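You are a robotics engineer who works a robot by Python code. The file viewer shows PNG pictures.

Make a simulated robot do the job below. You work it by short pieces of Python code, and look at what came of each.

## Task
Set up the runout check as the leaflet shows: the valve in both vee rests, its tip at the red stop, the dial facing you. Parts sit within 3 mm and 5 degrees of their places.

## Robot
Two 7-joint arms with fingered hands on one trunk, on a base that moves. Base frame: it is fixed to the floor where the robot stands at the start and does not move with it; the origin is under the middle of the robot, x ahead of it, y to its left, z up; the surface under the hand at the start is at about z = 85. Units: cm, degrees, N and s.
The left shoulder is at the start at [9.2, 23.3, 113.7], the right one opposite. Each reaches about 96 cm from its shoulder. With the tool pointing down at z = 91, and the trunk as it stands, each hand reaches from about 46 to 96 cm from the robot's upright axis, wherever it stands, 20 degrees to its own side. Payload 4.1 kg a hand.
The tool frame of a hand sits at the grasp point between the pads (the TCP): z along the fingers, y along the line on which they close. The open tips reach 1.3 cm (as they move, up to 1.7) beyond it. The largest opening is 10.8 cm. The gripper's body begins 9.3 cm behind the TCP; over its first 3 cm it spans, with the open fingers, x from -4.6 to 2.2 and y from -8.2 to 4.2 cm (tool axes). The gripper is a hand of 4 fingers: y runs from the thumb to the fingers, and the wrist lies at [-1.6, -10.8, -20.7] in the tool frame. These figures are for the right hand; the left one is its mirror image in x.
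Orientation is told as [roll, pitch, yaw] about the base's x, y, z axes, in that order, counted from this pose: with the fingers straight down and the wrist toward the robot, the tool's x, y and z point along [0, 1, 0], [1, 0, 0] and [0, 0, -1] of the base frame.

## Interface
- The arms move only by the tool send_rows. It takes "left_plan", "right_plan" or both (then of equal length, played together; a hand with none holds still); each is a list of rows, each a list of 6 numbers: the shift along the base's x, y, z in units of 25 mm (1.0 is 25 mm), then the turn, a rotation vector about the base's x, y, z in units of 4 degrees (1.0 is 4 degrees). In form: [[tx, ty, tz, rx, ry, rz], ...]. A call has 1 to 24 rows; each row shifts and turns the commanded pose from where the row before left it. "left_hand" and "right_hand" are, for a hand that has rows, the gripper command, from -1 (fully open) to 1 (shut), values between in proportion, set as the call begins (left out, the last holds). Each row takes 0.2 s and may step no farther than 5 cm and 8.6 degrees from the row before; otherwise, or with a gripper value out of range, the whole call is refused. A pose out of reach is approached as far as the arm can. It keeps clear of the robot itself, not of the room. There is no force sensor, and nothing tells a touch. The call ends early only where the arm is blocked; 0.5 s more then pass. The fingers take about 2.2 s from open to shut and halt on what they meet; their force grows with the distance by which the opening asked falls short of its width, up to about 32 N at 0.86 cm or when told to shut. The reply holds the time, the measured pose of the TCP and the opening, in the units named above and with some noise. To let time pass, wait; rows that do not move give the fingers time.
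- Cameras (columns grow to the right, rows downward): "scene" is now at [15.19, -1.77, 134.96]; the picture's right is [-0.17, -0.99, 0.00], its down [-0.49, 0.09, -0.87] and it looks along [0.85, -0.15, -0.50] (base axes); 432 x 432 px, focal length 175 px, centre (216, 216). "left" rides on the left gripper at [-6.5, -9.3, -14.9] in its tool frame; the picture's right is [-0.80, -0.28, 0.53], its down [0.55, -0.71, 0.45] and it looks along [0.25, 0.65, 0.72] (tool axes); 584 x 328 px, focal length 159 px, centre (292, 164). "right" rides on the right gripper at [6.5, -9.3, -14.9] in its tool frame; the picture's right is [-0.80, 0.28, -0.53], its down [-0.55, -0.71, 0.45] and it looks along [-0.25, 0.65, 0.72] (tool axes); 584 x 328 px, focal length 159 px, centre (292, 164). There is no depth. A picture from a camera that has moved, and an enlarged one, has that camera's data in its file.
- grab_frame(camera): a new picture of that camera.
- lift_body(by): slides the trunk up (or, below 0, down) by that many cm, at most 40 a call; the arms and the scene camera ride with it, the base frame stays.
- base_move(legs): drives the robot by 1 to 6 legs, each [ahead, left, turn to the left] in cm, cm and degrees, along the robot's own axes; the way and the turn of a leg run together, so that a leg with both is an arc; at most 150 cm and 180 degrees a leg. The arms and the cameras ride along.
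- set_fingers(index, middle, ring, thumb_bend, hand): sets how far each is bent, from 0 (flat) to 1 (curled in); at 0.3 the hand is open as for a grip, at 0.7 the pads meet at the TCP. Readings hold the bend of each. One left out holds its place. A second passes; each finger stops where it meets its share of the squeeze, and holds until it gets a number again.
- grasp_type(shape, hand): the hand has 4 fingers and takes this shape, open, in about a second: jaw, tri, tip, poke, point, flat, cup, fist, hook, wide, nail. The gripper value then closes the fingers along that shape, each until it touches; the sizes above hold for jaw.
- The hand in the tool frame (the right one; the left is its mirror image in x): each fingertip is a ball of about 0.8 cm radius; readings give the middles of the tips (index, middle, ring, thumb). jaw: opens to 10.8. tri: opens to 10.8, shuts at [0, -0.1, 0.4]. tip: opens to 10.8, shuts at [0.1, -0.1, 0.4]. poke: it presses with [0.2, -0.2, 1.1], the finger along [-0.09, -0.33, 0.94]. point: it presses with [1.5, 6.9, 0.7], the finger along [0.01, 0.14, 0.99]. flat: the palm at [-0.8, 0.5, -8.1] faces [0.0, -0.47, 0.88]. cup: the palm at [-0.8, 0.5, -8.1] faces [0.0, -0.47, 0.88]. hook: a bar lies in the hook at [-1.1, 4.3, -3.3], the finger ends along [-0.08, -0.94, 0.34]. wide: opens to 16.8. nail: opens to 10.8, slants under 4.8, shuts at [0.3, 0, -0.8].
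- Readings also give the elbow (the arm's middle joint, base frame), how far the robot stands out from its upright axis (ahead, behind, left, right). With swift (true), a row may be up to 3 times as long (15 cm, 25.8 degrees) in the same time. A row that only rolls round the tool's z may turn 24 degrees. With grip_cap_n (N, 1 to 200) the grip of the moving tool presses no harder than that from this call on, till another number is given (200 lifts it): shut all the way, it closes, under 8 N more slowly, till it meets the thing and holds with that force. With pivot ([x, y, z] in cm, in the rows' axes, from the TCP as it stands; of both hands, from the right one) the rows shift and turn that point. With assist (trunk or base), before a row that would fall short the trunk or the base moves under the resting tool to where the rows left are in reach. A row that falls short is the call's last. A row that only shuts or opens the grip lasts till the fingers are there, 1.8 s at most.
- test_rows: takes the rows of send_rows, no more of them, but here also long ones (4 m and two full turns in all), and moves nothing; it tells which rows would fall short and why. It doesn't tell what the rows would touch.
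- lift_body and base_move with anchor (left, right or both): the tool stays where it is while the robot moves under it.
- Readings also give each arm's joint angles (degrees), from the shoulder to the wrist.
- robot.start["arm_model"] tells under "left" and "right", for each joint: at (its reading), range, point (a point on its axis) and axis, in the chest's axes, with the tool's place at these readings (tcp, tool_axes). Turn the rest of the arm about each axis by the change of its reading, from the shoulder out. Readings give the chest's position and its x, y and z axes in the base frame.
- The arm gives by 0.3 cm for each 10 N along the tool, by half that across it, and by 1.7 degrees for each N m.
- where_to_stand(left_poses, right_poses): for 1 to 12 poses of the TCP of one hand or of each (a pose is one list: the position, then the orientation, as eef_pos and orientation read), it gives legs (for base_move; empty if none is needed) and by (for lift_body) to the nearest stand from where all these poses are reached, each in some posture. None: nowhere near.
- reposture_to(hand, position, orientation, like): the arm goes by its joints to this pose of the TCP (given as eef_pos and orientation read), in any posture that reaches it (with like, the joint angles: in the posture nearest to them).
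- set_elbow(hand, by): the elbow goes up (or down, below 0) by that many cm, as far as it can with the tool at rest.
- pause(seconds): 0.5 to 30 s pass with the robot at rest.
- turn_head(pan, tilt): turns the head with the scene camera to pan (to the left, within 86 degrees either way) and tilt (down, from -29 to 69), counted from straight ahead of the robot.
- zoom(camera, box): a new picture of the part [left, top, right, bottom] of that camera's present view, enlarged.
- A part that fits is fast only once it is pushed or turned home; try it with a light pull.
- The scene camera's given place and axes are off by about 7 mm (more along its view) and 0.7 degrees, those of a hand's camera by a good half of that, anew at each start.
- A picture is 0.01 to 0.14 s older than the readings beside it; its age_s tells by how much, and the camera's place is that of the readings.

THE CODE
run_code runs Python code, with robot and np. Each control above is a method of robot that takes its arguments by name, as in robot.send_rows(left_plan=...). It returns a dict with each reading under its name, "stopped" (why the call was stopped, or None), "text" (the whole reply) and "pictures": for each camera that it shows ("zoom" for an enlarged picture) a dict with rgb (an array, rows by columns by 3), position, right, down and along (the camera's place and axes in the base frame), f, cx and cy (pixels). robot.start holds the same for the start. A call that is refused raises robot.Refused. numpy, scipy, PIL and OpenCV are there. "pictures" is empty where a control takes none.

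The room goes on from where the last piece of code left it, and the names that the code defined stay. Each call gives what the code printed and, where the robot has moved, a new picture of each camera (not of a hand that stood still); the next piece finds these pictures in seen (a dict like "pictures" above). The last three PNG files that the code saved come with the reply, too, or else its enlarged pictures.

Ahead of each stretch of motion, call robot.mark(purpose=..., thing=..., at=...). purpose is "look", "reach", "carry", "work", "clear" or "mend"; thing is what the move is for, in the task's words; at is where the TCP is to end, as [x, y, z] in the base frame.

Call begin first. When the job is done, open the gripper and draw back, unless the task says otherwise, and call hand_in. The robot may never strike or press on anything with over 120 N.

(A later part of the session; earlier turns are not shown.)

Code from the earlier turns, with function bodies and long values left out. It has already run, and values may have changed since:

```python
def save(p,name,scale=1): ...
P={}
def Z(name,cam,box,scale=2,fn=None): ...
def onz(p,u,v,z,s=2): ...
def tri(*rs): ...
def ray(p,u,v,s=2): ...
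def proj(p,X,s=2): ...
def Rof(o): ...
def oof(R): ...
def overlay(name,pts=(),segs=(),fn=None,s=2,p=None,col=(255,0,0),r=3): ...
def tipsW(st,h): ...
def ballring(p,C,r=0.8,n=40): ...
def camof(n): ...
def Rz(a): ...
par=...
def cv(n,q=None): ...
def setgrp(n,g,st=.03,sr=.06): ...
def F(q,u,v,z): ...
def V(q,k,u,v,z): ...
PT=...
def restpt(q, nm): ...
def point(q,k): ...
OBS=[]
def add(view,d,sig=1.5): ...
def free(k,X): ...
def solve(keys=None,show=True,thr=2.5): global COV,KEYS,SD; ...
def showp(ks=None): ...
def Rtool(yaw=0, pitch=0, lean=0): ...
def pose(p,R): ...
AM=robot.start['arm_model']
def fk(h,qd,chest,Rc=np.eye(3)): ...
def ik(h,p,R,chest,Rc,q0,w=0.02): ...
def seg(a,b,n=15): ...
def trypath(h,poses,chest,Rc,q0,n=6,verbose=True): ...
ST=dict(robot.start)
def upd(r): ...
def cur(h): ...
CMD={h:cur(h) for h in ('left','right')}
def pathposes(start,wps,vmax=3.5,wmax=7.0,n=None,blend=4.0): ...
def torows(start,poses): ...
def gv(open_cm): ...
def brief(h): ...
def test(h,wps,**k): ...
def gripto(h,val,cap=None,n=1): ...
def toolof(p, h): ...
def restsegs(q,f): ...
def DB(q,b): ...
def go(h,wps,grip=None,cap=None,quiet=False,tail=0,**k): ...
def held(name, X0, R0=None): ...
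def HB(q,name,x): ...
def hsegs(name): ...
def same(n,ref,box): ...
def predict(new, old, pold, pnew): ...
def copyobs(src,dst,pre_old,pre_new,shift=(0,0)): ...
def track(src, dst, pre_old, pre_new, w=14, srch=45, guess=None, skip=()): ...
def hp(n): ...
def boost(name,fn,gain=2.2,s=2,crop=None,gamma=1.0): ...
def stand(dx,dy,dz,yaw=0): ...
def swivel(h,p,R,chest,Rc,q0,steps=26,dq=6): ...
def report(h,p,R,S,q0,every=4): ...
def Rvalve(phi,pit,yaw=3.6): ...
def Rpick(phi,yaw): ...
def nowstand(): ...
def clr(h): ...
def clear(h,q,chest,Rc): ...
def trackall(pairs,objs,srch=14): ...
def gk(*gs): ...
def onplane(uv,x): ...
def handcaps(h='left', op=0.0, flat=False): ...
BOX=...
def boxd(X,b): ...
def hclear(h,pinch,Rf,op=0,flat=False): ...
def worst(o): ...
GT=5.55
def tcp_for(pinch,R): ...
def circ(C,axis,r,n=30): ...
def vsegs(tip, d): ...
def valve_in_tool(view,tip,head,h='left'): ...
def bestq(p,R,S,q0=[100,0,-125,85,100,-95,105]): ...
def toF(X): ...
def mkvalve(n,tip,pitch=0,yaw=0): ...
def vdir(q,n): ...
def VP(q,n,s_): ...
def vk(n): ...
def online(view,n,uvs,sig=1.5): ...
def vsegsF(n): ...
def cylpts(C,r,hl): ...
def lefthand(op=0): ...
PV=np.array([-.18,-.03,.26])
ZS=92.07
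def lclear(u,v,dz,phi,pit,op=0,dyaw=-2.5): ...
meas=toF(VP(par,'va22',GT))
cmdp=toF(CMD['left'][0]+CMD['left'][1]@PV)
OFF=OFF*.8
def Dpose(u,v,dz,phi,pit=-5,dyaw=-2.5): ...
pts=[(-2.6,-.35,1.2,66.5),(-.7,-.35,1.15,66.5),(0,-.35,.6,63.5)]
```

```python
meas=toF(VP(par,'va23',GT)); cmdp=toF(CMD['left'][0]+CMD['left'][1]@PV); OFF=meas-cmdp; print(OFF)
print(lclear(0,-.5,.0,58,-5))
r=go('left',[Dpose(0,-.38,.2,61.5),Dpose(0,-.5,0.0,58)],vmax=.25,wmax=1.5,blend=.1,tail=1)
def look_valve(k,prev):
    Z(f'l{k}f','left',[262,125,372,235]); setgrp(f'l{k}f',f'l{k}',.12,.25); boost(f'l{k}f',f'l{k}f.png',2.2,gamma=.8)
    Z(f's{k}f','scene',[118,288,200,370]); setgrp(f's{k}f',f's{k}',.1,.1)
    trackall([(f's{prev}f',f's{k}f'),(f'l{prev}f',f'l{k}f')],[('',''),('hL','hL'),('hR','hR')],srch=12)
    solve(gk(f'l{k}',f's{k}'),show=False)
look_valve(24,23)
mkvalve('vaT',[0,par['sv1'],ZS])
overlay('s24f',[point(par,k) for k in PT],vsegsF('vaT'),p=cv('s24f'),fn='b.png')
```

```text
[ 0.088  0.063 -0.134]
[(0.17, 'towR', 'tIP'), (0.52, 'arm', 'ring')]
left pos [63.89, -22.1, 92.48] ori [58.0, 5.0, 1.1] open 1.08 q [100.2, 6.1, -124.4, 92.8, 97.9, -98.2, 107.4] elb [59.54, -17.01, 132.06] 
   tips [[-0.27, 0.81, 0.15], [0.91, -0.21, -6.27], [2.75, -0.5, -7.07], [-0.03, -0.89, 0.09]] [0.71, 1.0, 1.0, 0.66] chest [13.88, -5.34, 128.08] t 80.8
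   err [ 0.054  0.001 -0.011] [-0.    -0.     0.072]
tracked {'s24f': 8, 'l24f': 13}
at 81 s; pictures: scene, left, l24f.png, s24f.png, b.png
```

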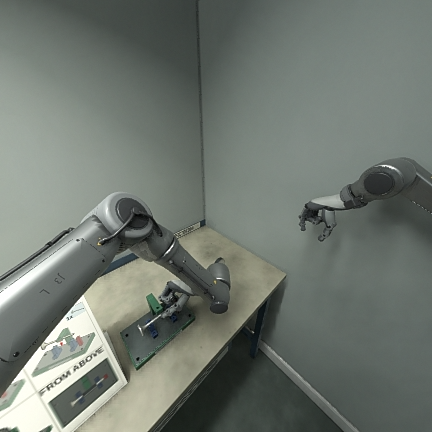

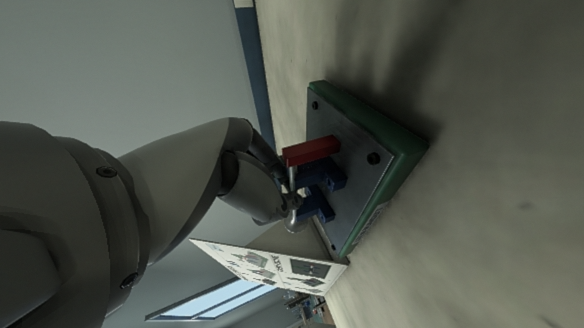

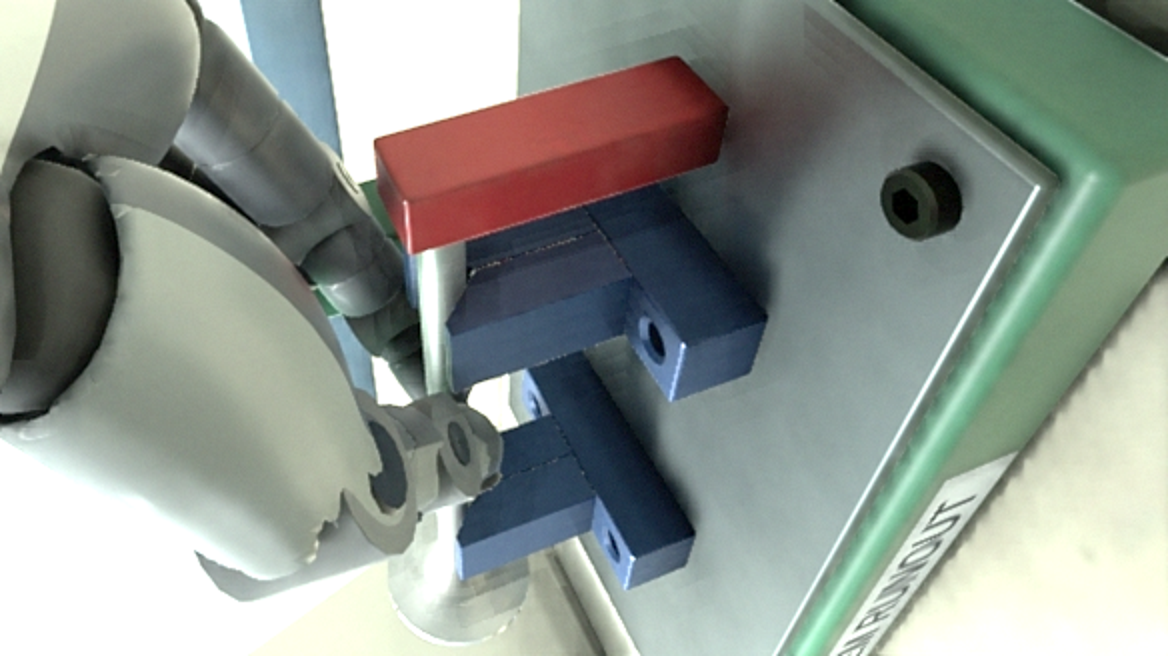

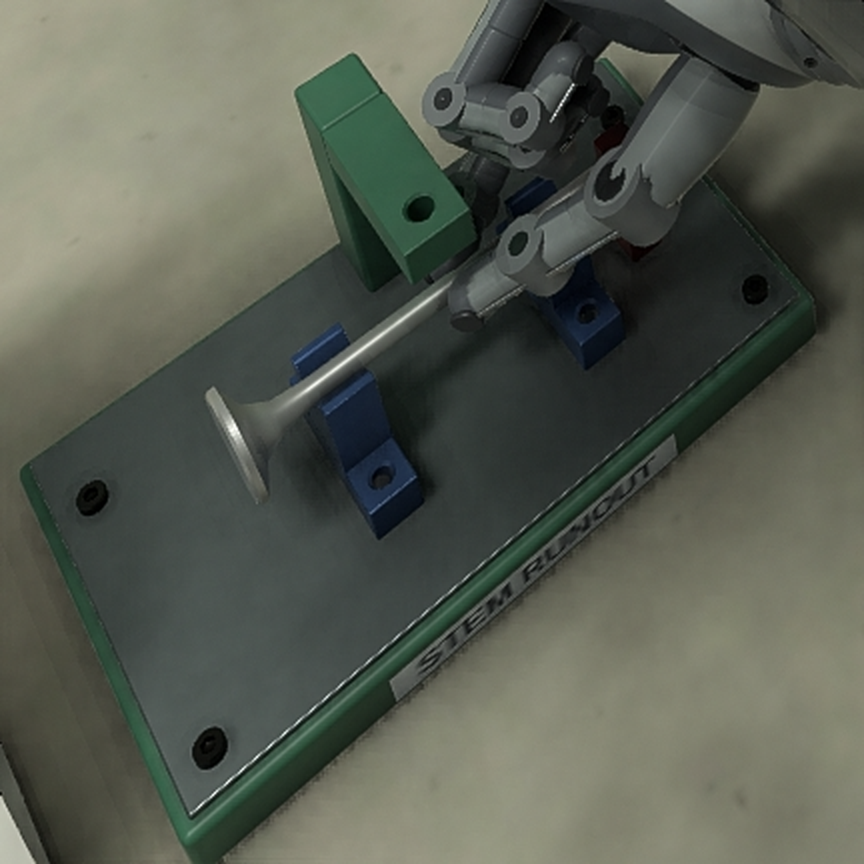

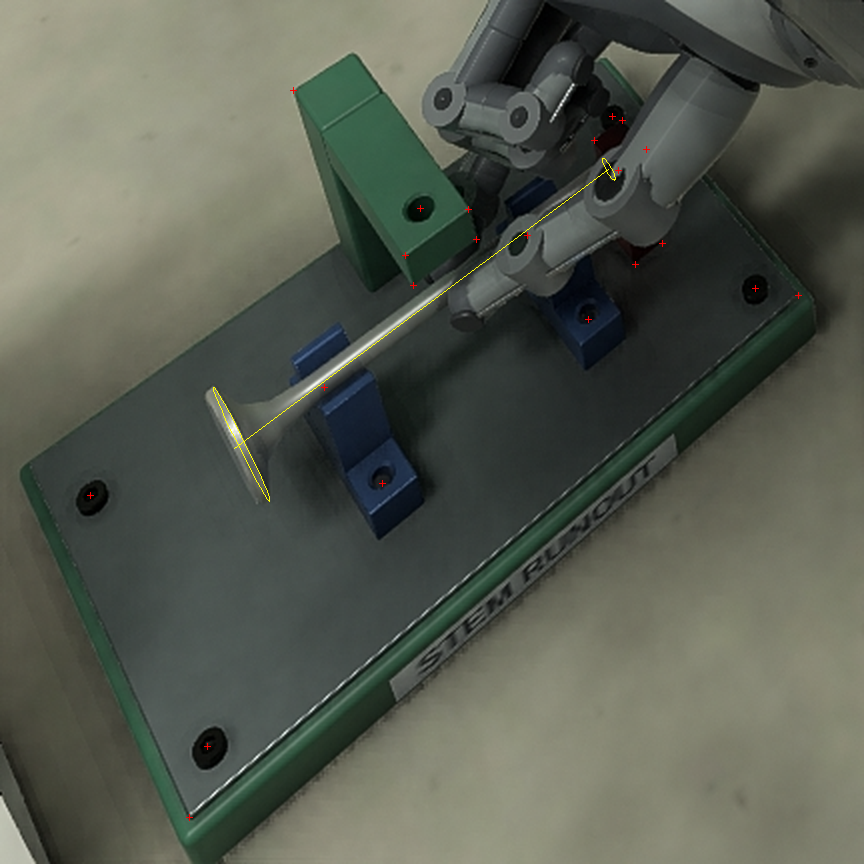

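```python
mkvalve('va24',[0,-6.0,ZS]); add('s24f',{'va24:rim':(237,445)},2); add('l24f',{'va24:head':(458,575)},2.5)
online('s24f','va24',[(320,382),(400,323)]); online('l24f','va24',[(442,270),(440,350)],2.5)
solve(vk('va24'),show=False); showp(vk('va24'))
gap=par['va24v']-par['sv1']; print('gap',gap)
robot.mark(purpose='work',thing='valve',at=[float(a) for a in Dpose(0,-.62,0,58)[0]])
r=go('left',[Dpose(0,-.5-np.clip(gap+.04,.05,.2),-.02,58)],n=2,tail=1)
look_valve(25,24)
mkvalve('va25',[0,-6.1,ZS]); trackall([('s24f','s25f')],[('va24','va25')],srch=10); print([o for o in OBS if o[1]=='va25:rim'])
overlay('s25f',[point(par,k) for k in PT],vsegsF('vaT'),p=cv('s25f'),fn='b.png')
```

```text
va24u=0.14(0.20) va24v=-6.07(0.05) va24z=92.10(0.09) va24p=0.83(0.51) va24y=1.08(1.05)
gap 0.0784695354504592
left pos [63.89, -22.12, 92.47] ori [58.0, 5.0, 1.2] open 1.08 q [100.2, 6.0, -124.4, 92.6, 98.0, -98.3, 107.3] elb [59.57, -17.31, 132.36] 
   tips [[-0.27, 0.81, 0.15], [0.91, -0.21, -6.27], [2.75, -0.5, -7.07], [-0.03, -0.89, 0.09]] [0.71, 1.0, 1.0, 0.66] chest [14.01, -5.35, 128.05] t 81.9
   err [ 0.047  0.099 -0.001] [-0.    -0.     0.172]
tracked {'s25f': 8, 'l25f': 13}
tracked {'s25f': 1}
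[('s25f', 'va25:rim', array([237.175, 442.591]), 2)]
at 82 s; pictures: scene, l25f.png, s25f.png, b.png
```

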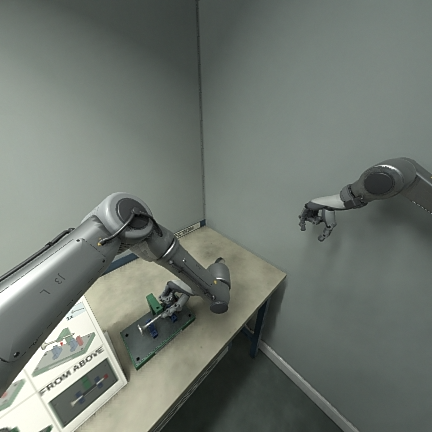

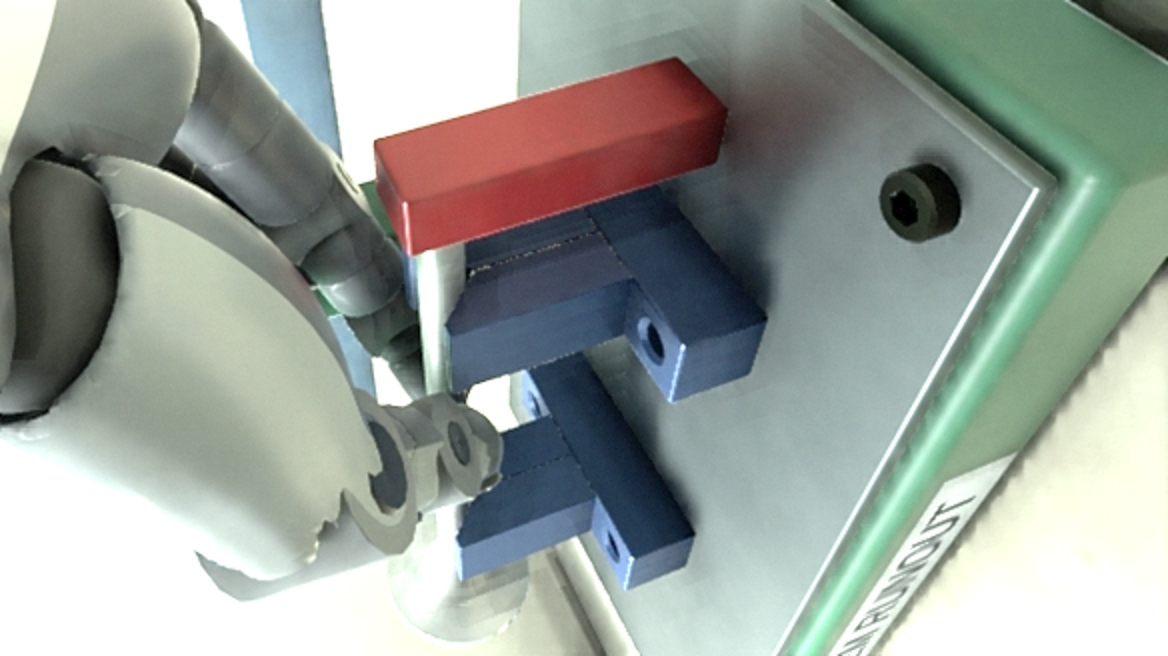

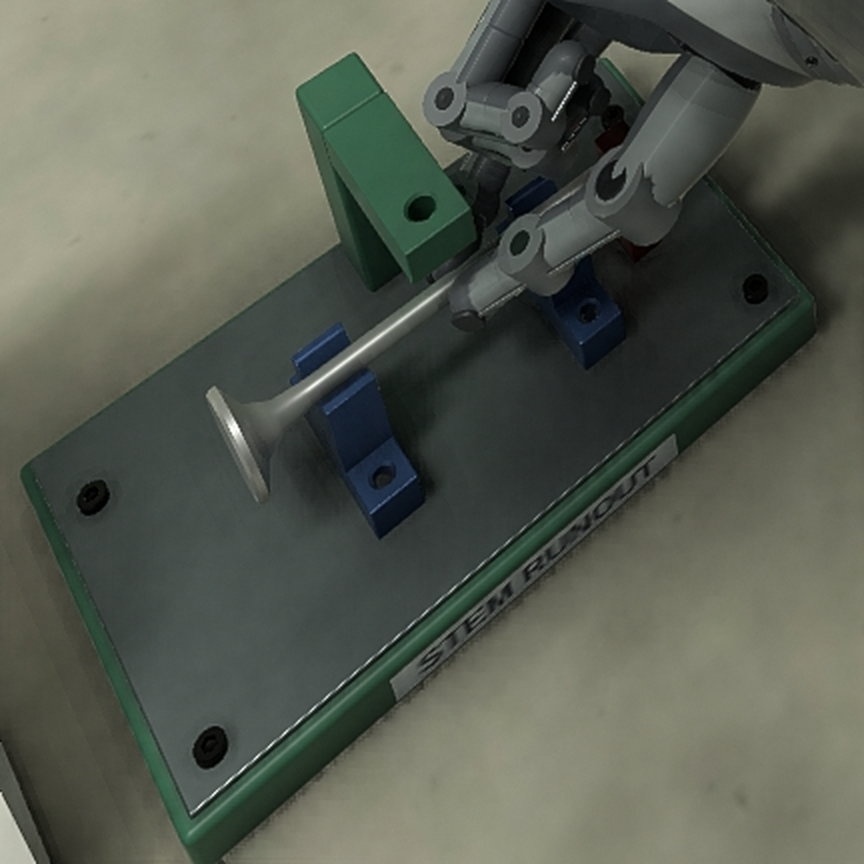

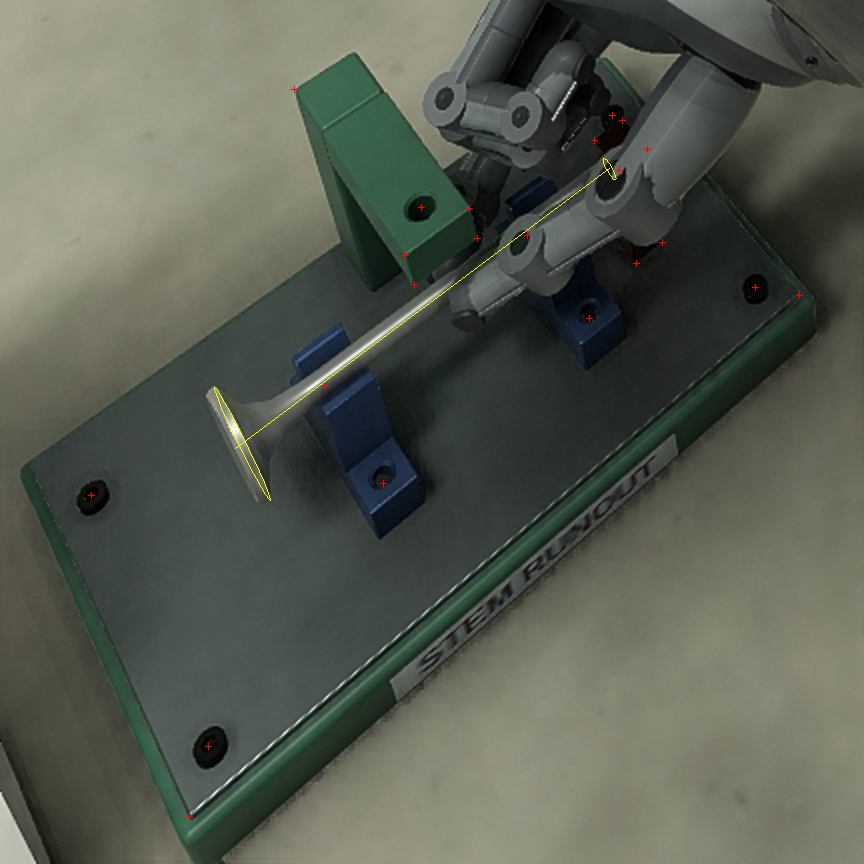

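```python
robot.mark(purpose='clear',thing='valve',at=[54,-30,104])
r=go('left',[Dpose(0,-.57,.02,58)],n=3,grip=gv(2.3),tail=2)
look_valve(26,25)
overlay('s26f',[point(par,k) for k in PT],vsegsF('vaT'),p=cv('s26f'),fn='b.png')
op=(ST['left_fingertips'][0][1]-ST['left_fingertips'][3][1]-1.7)/2; print('op',op)
for p_ in [(0,-.57,0),(0,-1.4,.6),(0,-2.2,1.25),(0,-3,2),(0,-3.8,3),(-1,-4.5,4.5),(-3,-5,7)]: print(p_,lclear(*p_,58,-5,op))
```

```text
left pos [63.87, -22.19, 92.31] ori [58.0, 5.0, 1.2] open 2.21 q [100.2, 6.0, -124.4, 92.6, 98.0, -98.3, 107.3] elb [59.38, -17.12, 132.39] 
   tips [[0.0, 1.85, 0.4], [1.02, -0.41, -5.04], [2.68, -0.79, -5.96], [0.08, -2.04, 0.29]] [0.61, 0.93, 0.95, 0.62] chest [14.03, -5.35, 127.96] t 83.8
   err [ 0.03  -0.019 -0.201] [-0.    -0.     0.172]
tracked {'s26f': 8, 'l26f': 9}
op 1.0950000000000002
(0, -0.57, 0) [(0.56, 'towR', 'tIP'), (0.59, 'arm', 'ring')]
(0, -1.4, 0.6) [(0.73, 'towR', 'itip'), (1.24, 'post', 'iDIP')]
(0, -2.2, 1.25) [(0.46, 'towR', 'itip'), (1.14, 'arm', 'ttip')]
(0, -3, 2) [(0.96, 'towR', 'itip'), (1.36, 'arm', 'ttip')]
(0, -3.8, 3) [(1.89, 'towR', 'itip'), (2.02, 'arm', 'ttip')]
(-1, -4.5, 4.5) [(2.94, 'arm', 'itip'), (3.12, 'stop', 'itip')]
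(-3, -5, 7) [(4.05, 'arm', 'itip'), (5.42, 'stop', 'itip')]
at 84 s; pictures: scene, left, l26f.png, s26f.png, b.png
```

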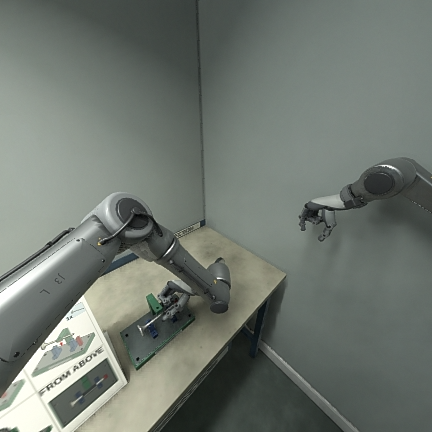

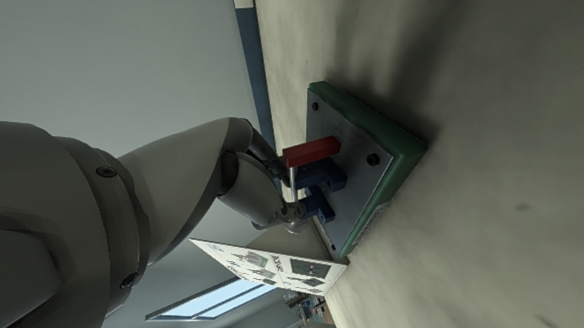

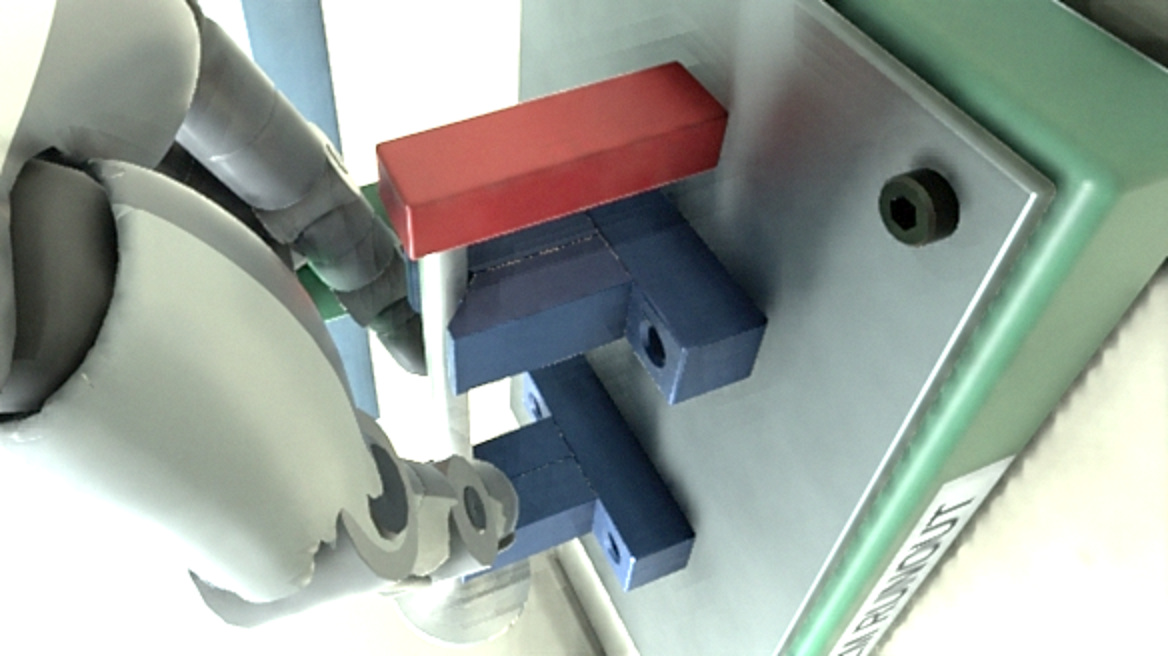

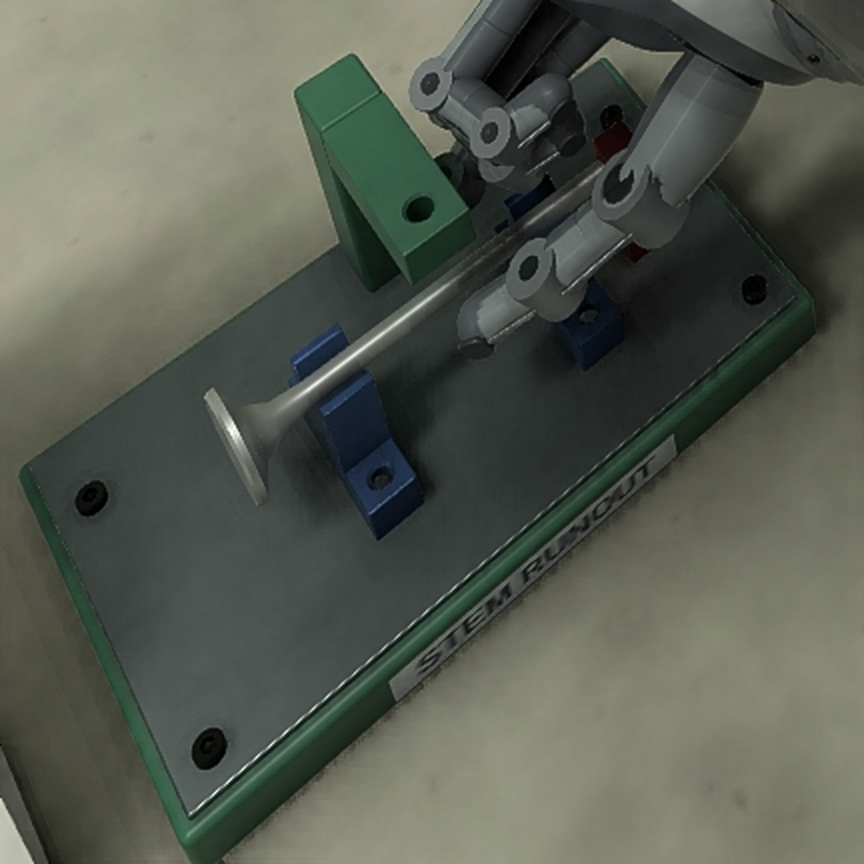

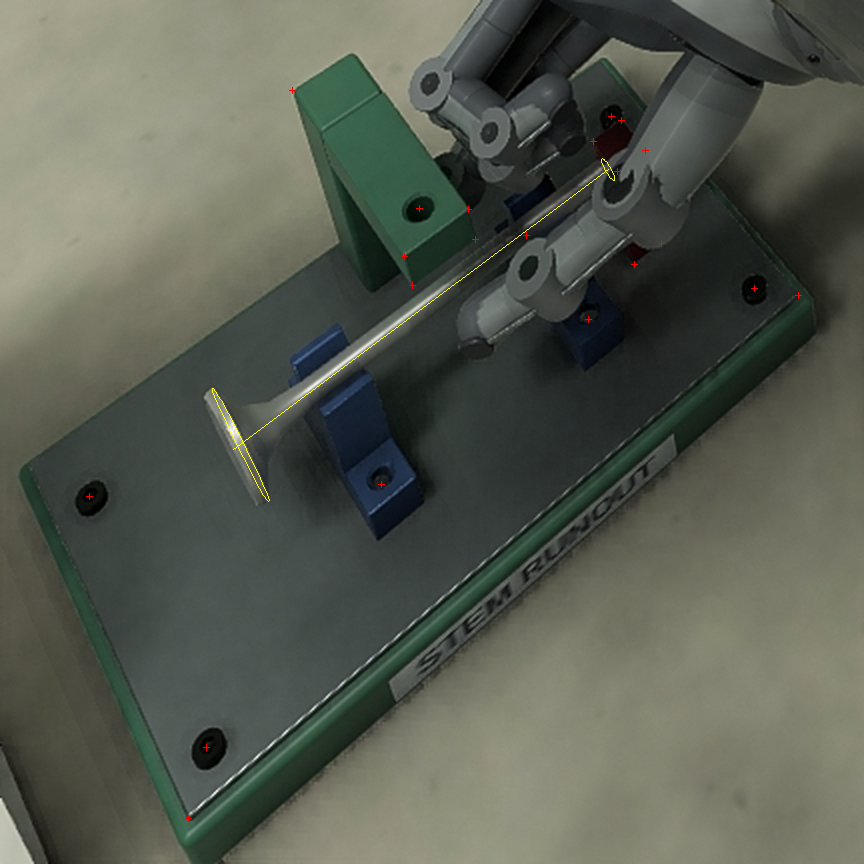

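```python
showp(['dbx','dby','dba','dbh','dcz','dfu','zt'])
rgR=np.array(AM['right']['range'])
E=np.array([par['dbx'],par['dby'],94.6]); Fh=F(par,0,0,101.2)
for S_,nm in [(nowstand(),'now'),(stand(13.4,-4.5,16,-10),'-10'),(stand(10,0,16,0),'0')]:
    print(nm)
    for p_ in (E,Fh+[0,0,6]):
        L=swivel('right',p_,Rtool(3.5),*S_,[55,75,-55,100,-120,50,-140],steps=16,dq=8)
        for q in L[::5]:
            J=fk('right',q,*S_)[2]; print('    ',p_.round(),np.round(q).astype(int),'margin',int(np.minimum(q-rgR[:,0],rgR[:,1]-q).min()),'elb',np.round(J[3]).astype(int))
r=test('right',[([55,-58,112],Rtool(-5)),(E+[0,0,8],Rtool(4)),(E,Rtool(4))])
```

```text
dbx=67.68(0.00) dby=-51.28(0.00) dba=3.94(0.00) dbh=4.89(0.00) dcz=93.82(0.00) dfu=-0.94(0.00) zt=85.10(0.00)
now
     [ 68. -51.  95.] [  97   46 -127   80  -68   10 -170] margin 2 elb [ 33 -60 137]
     [ 68. -51.  95.] [  87   50 -107   80  -88   23 -162] margin 9 elb [ 30 -62 133]
     [ 68. -51.  95.] [  71   51  -79   80 -103   39 -165] margin 6 elb [ 27 -64 125]
     [ 64. -21. 107.] [ 141   13 -131  104 -109   14  -74] margin 15 elb [ 38 -30 157]
     [ 64. -21. 107.] [ 124   26 -114  104 -107   34  -93] margin 33 elb [ 40 -43 152]
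     [ 64. -21. 107.] [ 104   32  -91  105 -114   56 -106] margin 38 elb [ 40 -51 141]
     [ 64. -21. 107.] [  84   30  -68  106 -123   75 -118] margin 37 elb [ 40 -54 129]
     [ 64. -21. 107.] [  66   21  -47  107 -135   93 -134] margin 21 elb [ 39 -51 116]
     [ 64. -21. 107.] [  52    6  -29  110 -152  107 -154] margin 7 elb [ 37 -44 106]
-10
     [ 68. -51.  95.] [ 105   68 -142   96 -119    7 -115] margin 4 elb [ 39 -59 143]
     [ 68. -51.  95.] [  94   76 -125   96 -104   15 -140] margin 22 elb [ 35 -62 139]
     [ 68. -51.  95.] [  73   80  -95   96 -105   27 -150] margin 22 elb [ 31 -65 133]
     [ 68. -51.  95.] [  51   79  -65   96 -108   38 -157] margin 15 elb [ 28 -66 127]
     [ 68. -51.  95.] [  32   71  -35   96 -114   52 -165] margin 7 elb [ 26 -66 118]
     [ 64. -21. 107.] [ 134   37 -135  122 -124   31  -63] margin 12 elb [ 45 -36 158]
     [ 64. -21. 107.] [ 118   50 -115  122 -118   48  -83] margin 22 elb [ 46 -47 150]
     [ 64. -21. 107.] [  97   56  -90  122 -119   65  -97] margin 21 elb [ 46 -54 140]
     [ 64. -21. 107.] [  76   54  -63  123 -123   82 -109] margin 21 elb [ 46 -56 129]
     [ 64. -21. 107.] [  57   44  -39  123 -131   98 -123] margin 16 elb [ 45 -54 117]
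     [ 64. -21. 107.] [  45   28  -20  125 -144  113 -141] margin 2 elb [ 44 -48 106]
0
     [ 64. -21. 107.] [ 130   58 -140  124 -123   35  -77] margin 6 elb [ 43 -40 155]
     [ 64. -21. 107.] [ 113   71 -117  124 -119   49  -94] margin 19 elb [ 43 -49 147]
     [ 64. -21. 107.] [  91   76  -88  125 -118   62 -104] margin 19 elb [ 42 -53 139]
     [ 64. -21. 107.] [  68   73  -60  124 -120   74 -113] margin 19 elb [ 42 -55 131]
     [ 64. -21. 107.] [  48   63  -33  124 -125   89 -125] margin 19 elb [ 41 -54 120]
     [ 64. -21. 107.] [  36   46  -11  125 -135  106 -141] margin 9 elb [ 41 -48 109]
14 every row is in reach
right fingertips at the last pose, as now bent (base frame): [[70.8, -51.1, 94.1], [67.4, -52.3, 99.6], [67.1, -54.1, 100.5], [64.5, -51.9, 94.3]]
at 84 s; pictures: scene
```

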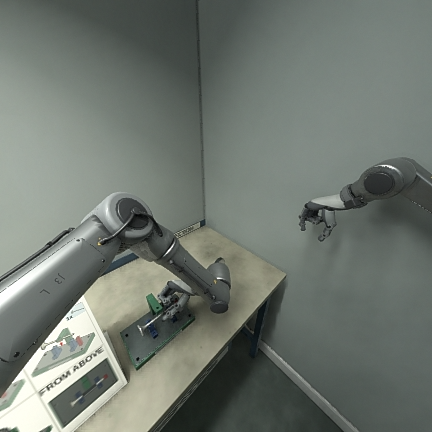

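```python
W1=[Dpose(0,-1.4,.8,58),Dpose(0,-2.2,1.55,58),Dpose(0,-3,2.4,58),Dpose(0,-3.8,3.5,57),Dpose(0,-4.6,6,54)]
W2=[([68,-22,116],Rvalve(20,0,-15)),([79,0,124],Rtool(-30))]
q=trypath('left',W1[-1:]+W2,*nowstand(),ST['left_joint angles'],n=10)
t=test('left',W1+W2,vmax=3,blend=.3)
if 'every row' in t['text']:
    robot.mark(purpose='clear',thing='valve',at=[79,0,124])
    a=pathposes(CMD['left'],W1,vmax=1.2,blend=.4); b=pathposes(a[-1],W2,vmax=3.8,blend=4)
    rows=torows(CMD['left'],a+b); print(len(rows))
    r=upd(robot.send_rows(left_plan=rows)); CMD['left']=b[-1]; brief('left'); clr('left')
Z('s27f','scene',[118,288,200,370]); setgrp('s27f','s27',.1,.1)
```

```text
[ 64.088 -26.173  98.499] err 0.0/0.0 [ 106.    8. -120.   91.  100. -100.  104.] elb [ 59. -17. 136.] wr [ 55. -42. 113.] {'upper': 26.3, 'fore': 25.5, 'wrist': 21.9, 'cam': 32.7, 'hand': 12.5}
[ 68. -22. 116.] err 0.0/0.0 [ 123.   46. -113.  130.   79.  -82.  112.] elb [ 64.   4. 153.] wr [ 56. -25. 136.] {'upper': 30.6, 'fore': 29.4, 'wrist': 21.2, 'cam': 32.7, 'hand': 14.7}
[ 79.   0. 124.] err 0.0/0.0 [ 126.  102. -117.  134.   78.  -59.   60.] elb [ 56.  38. 145.] wr [ 70.   7. 145.] {'upper': 35.3, 'fore': 30.2, 'wrist': 17.3, 'cam': 25.3, 'hand': 5.3}
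19 every row is in reach
left fingertips at the last pose, as now bent (base frame): [[80.6, -1.0, 123.5], [79.1, 1.0, 129.0], [79.6, 2.7, 129.9], [77.3, 1.1, 123.6]]
22
left pos [78.96, 0.0, 123.7] ori [0.2, 0.1, -30.0] open 2.16 q [125.3, 101.8, -115.9, 135.1, 77.4, -59.6, 61.0] elb [55.73, 38.14, 144.95] 
   tips [[0.0, 1.85, 0.4], [0.84, -0.38, -5.04], [2.68, -0.79, -5.96], [0.08, -2.04, 0.29]] [0.61, 0.93, 0.95, 0.62] chest [14.03, -4.88, 128.17] t 88.8
{'upper': 35.3, 'fore': 32.8, 'wrist': 22.0, 'cam': 27.2, 'hand': 9.9}
at 89 s; pictures: scene, left, s27f.png
```

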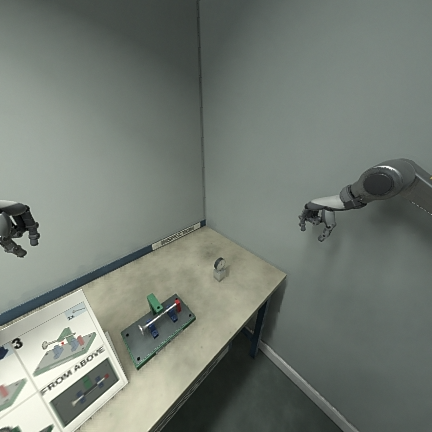

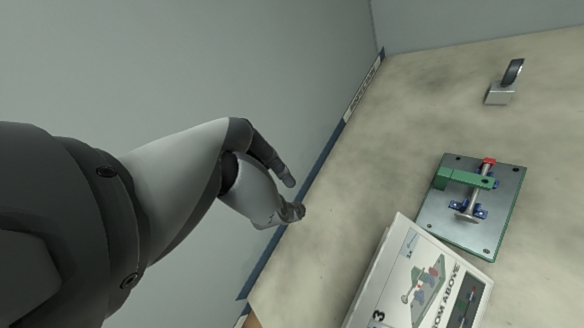

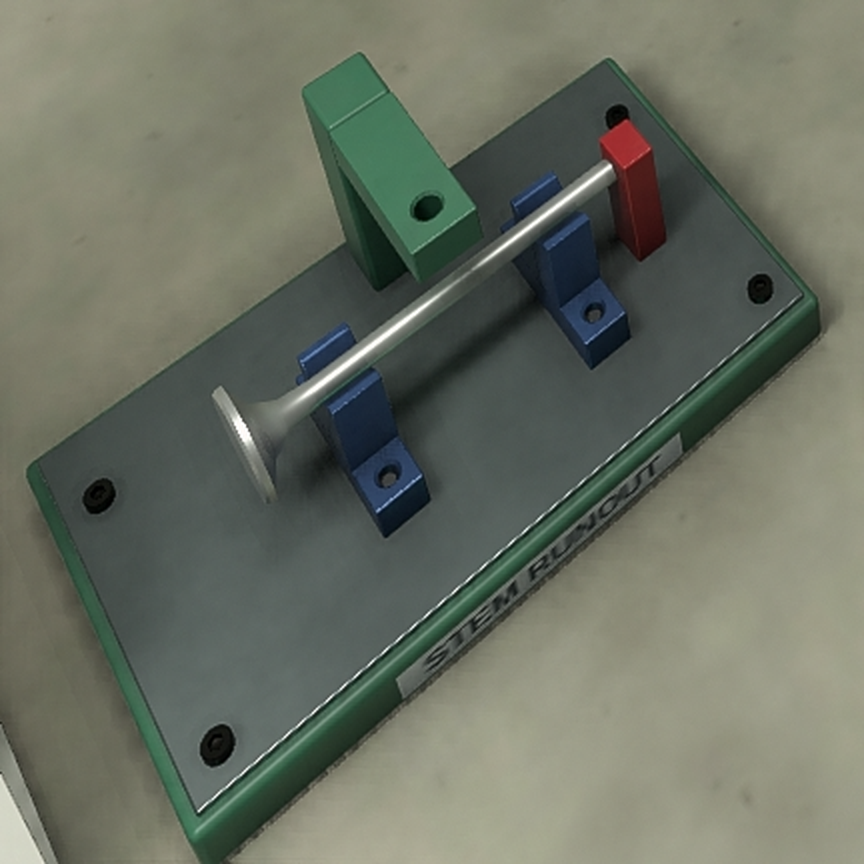

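```python
Z('l27f','left',[430,150,530,235]); Z('l27d','left',[465,52,545,112]); Z('r27d','right',[170,98,245,152]); Z('s27d','scene',[200,250,238,288])
for n in ['l27f','l27d']: setgrp(n,'l27',.1,.12)
setgrp('r27d','r27',.1,.12); setgrp('s27d','s27')
save(P['l27f'],'a.png',2); save(P['l27d'],'b.png',2); save(P['r27d'],'c.png',2)
```

```text
at 89 s; pictures: a.png, b.png, c.png
```

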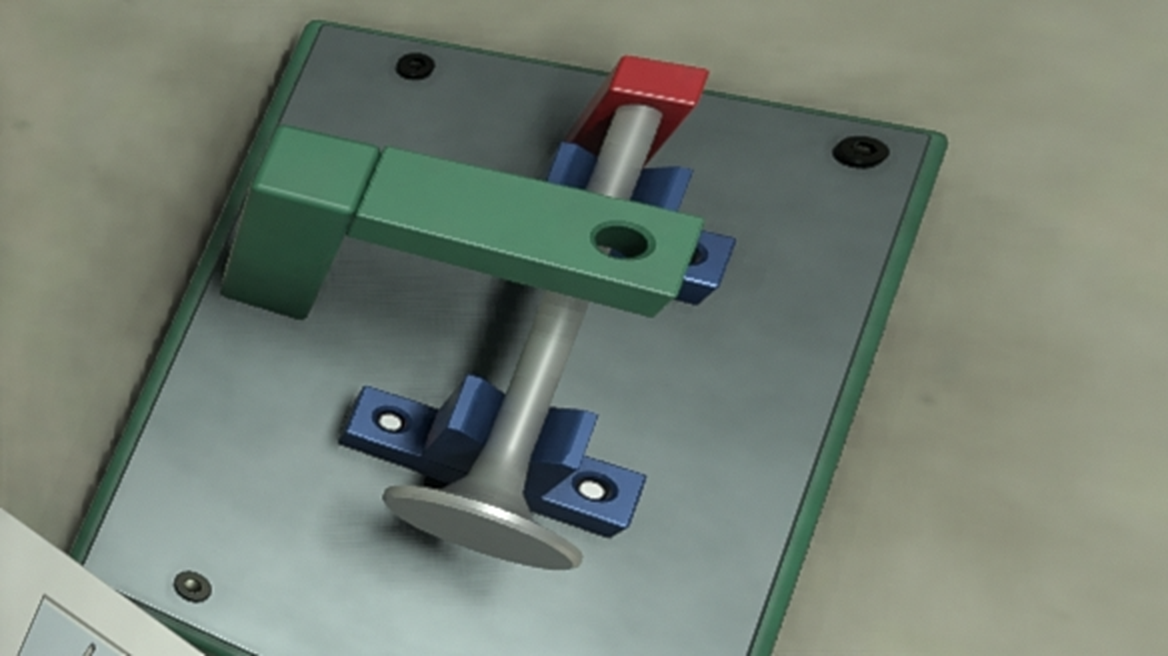

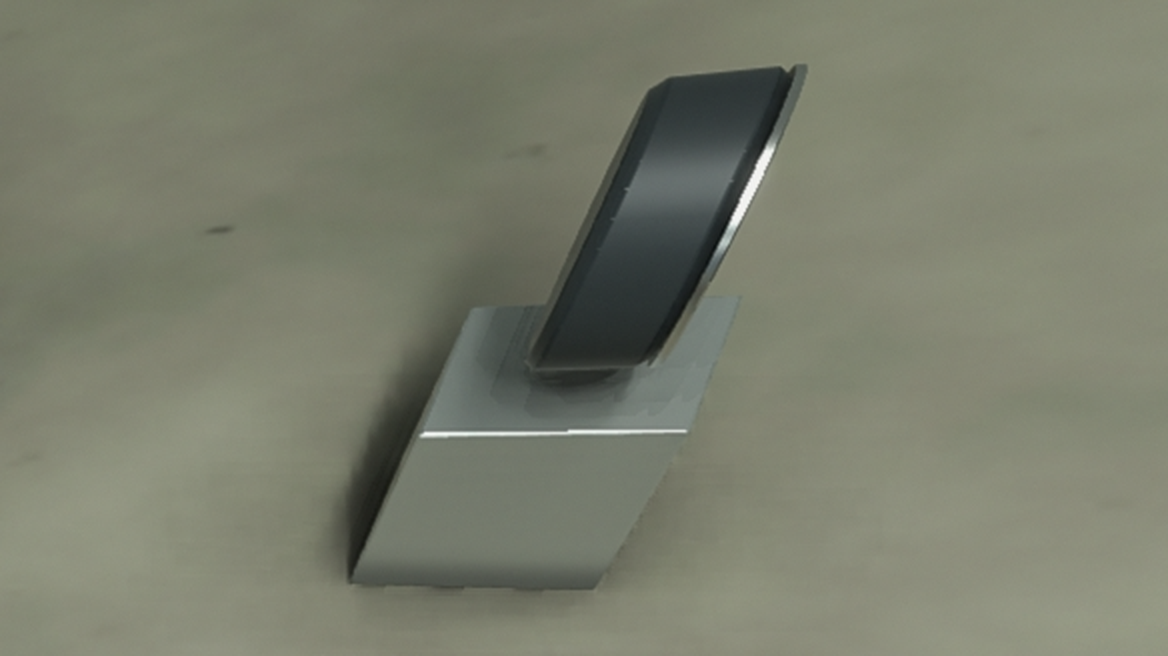

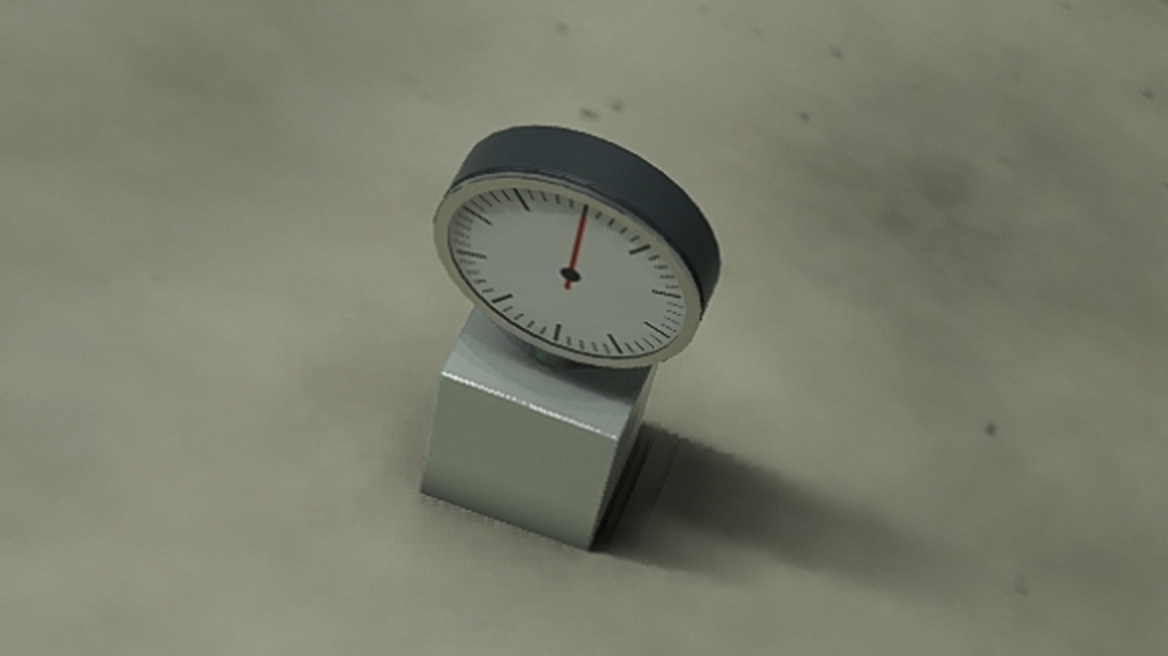

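```python
add('l27f',{'hole':(622,240),'pinLF':(592,490),'pinLB':(390,421),'scrRB':(416,64),'scrRF':(862,150),'scrLB':(192,585),'armTLF':(675,293),'armTRF':(703,218),'armBLF':(653,317),'postTLB':(255,186),'stopTLB':(611,90),'stopTLF':(697,104),'stopTRF':(710,69),'stopTRB':(624,55)},2)
mkvalve('va27',[0,-6.1,ZS]); add('l27f',{'va27:face':(481,532)},2); online('l27f','va27',[(632,130),(556,330),(527,410)])
trackall([('s21f','s27f')],[('',''),('hL','hL'),('hR','hR')],srch=12)
add('s27f',{'va27:rim':(244,444)},2); online('s27f','va27',[(330,379),(430,305),(590,186)])
add('l27d',{'db:t++':(420,436),'db:t-+':(688,431),'db:t--':(742,295),'db:t+-':(472,308),'db:b++':(351,584),'db:b-+':(595,589)},3)
add('r27d',{'db:t-+':(442,373),'db:t--':(618,439),'db:b-+':(420,490),'db:b--':(591,548),'db:c':(570,274)},3)
solve(); showp(vk('va27')+['sv1','vl','dbx','dby','dba','dbh','dcz','dfu','zt','fx','fy','fyaw','zarm'])
# dial outline
def dialsegs(C,R,rad=2.75,t0=-.97,t1=.88):
    C=np.array(C); return [circ(C+R@[t0,0,0],R@[1,0,0],rad,50),circ(C+R@[t1-.15,0,0],R@[1,0,0],rad,50),circ(C+R@[0,0,-3.83],R@[0,0,1],.7),[C,C+R@[0,0,-7.9]]]
DC=np.array([par['dbx'],par['dby'],par['dcz']])
for n,fn in [('l27d','a.png'),('r27d','b.png'),('r2_dial','c.png')]: overlay(n,[],dialsegs(DC,Rz(par['dba'])),p=cv(n),fn=fn)
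```

```text
tracked {'s27f': 26}
rms 0.6171011229306798
  big l24f hR:t-+ [-8.067  3.975]
  big l25f hR:t-+ [-8.013  3.691]
va27u=0.04(0.03) va27v=-6.03(0.06) va27z=92.03(0.10) va27p=0.93(0.59) va27y=0.45(0.18) sv1=-6.15(0.01) vl=12.94(0.04) dbx=67.72(0.05) dby=-51.33(0.06) dba=3.97(0.33) dbh=4.90(0.03) dcz=93.81(0.06) dfu=-0.94(0.04) zt=85.09(0.05) fx=63.83(0.04) fy=-21.43(0.03) fyaw=3.61(0.06) zarm=96.53(0.05)
at 89 s; pictures: a.png, b.png, c.png
```

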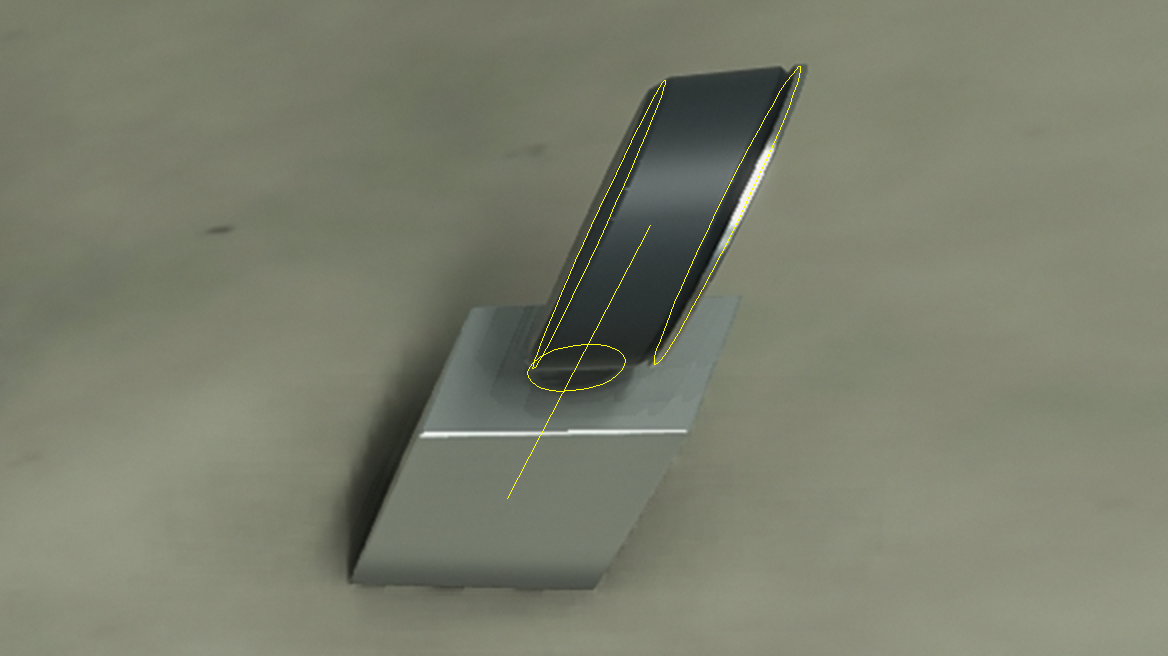

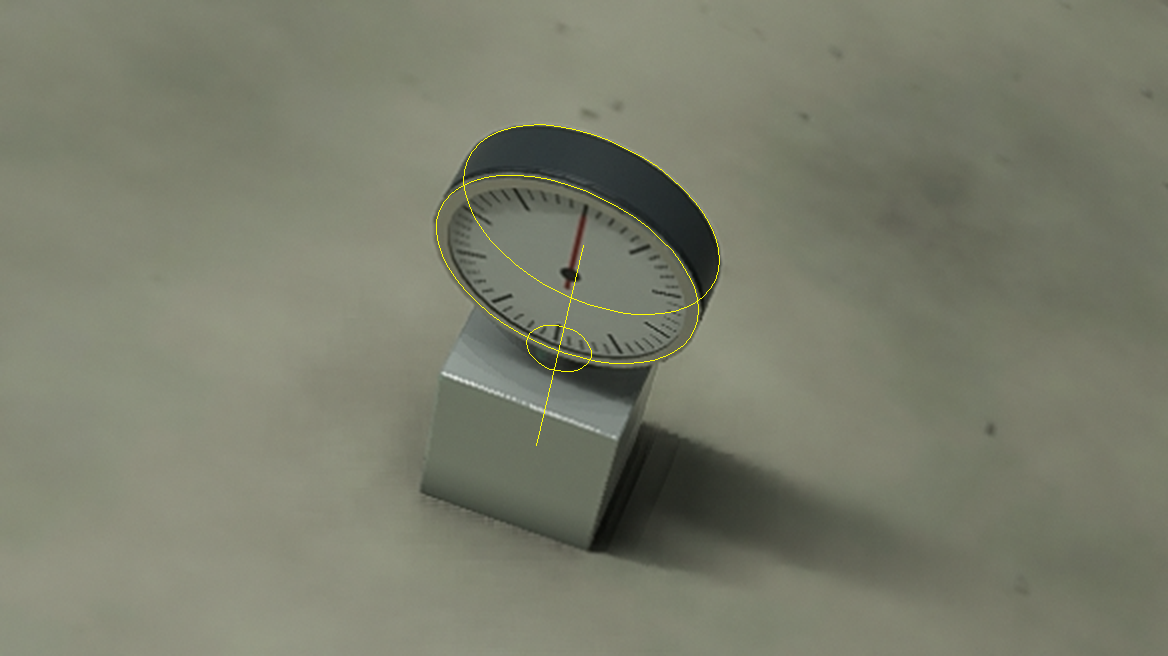

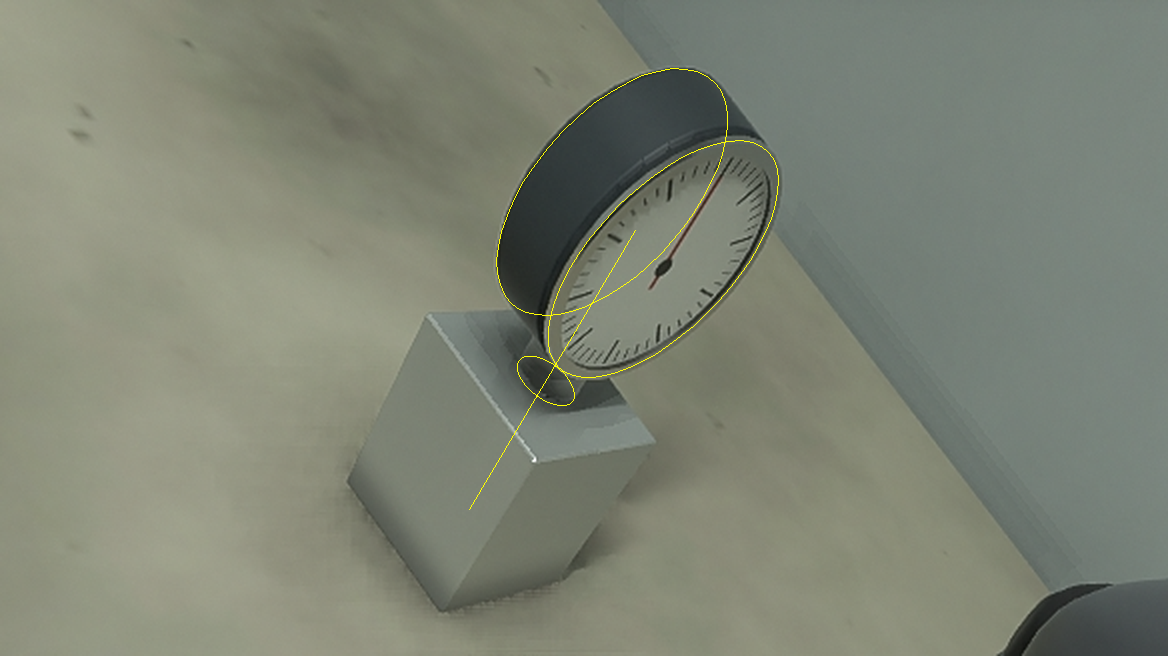

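```python
OBS[:]=[o for o in OBS if not(o[0] in('l24f','l25f','l26f') and o[1]=='hR:t-+')]
RE=Rtool(par['dba']); E=np.array([par['dbx'],par['dby'],94.8])
W=[([58,-56,111],Rtool(-3)),(E+[0,0,7],RE),(E+[0,0,3.2],RE)]
t=test('right',W+[(E,RE),(E+[0,0,8],RE)],vmax=3.5,blend=3)
if 'every row' in t['text']:
    robot.mark(purpose='reach',thing='dial',at=[float(a) for a in E])
    upd(robot.grasp_type(shape='tri',hand='right'))
    r=go('right',W,vmax=3.5,blend=3,grip=gv(5.5),tail=1)
    print(r['stands out'])
Z('r28d','right',[250,150,340,260]); setgrp('r28d','r28',.08,.1); Z('l28d','left',[455,20,565,112]); setgrp('l28d','l28',.08,.1)
for n in ['r28d','l28d']: overlay(n,[],dialsegs(DC,Rz(par['dba']))+[ballring(cv(n),c) for c in tipsW(ST,'right')[[0,1,3]]],p=cv(n))
```

```text
16 every row is in reach
right fingertips at the last pose, as now bent (base frame): [[70.8, -51.2, 102.3], [67.4, -52.3, 107.8], [67.1, -54.1, 108.7], [64.5, -51.9, 102.5]]
right pos [67.85, -51.43, 97.87] ori [0.2, 0.1, 3.9] open 5.44 q [57.9, 47.8, -51.7, 82.5, -112.1, 56.7, -171.9] elb [24.71, -63.44, 118.44] 
   tips [[0.91, 3.53, 0.36], [-0.91, 3.5, 0.49], [-2.69, -0.79, -6.01], [-0.26, -3.49, 0.36]] [0.5, 0.5, 0.95, 0.5] chest [14.16, -4.86, 127.88] t 93.8
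   err [ 0.133 -0.105 -0.13 ] [ 0.193  0.113 -0.066]
[77.1, 28.9, 66.6, 53.1]
at 94 s; pictures: scene, right, r28d.png, l28d.png
```

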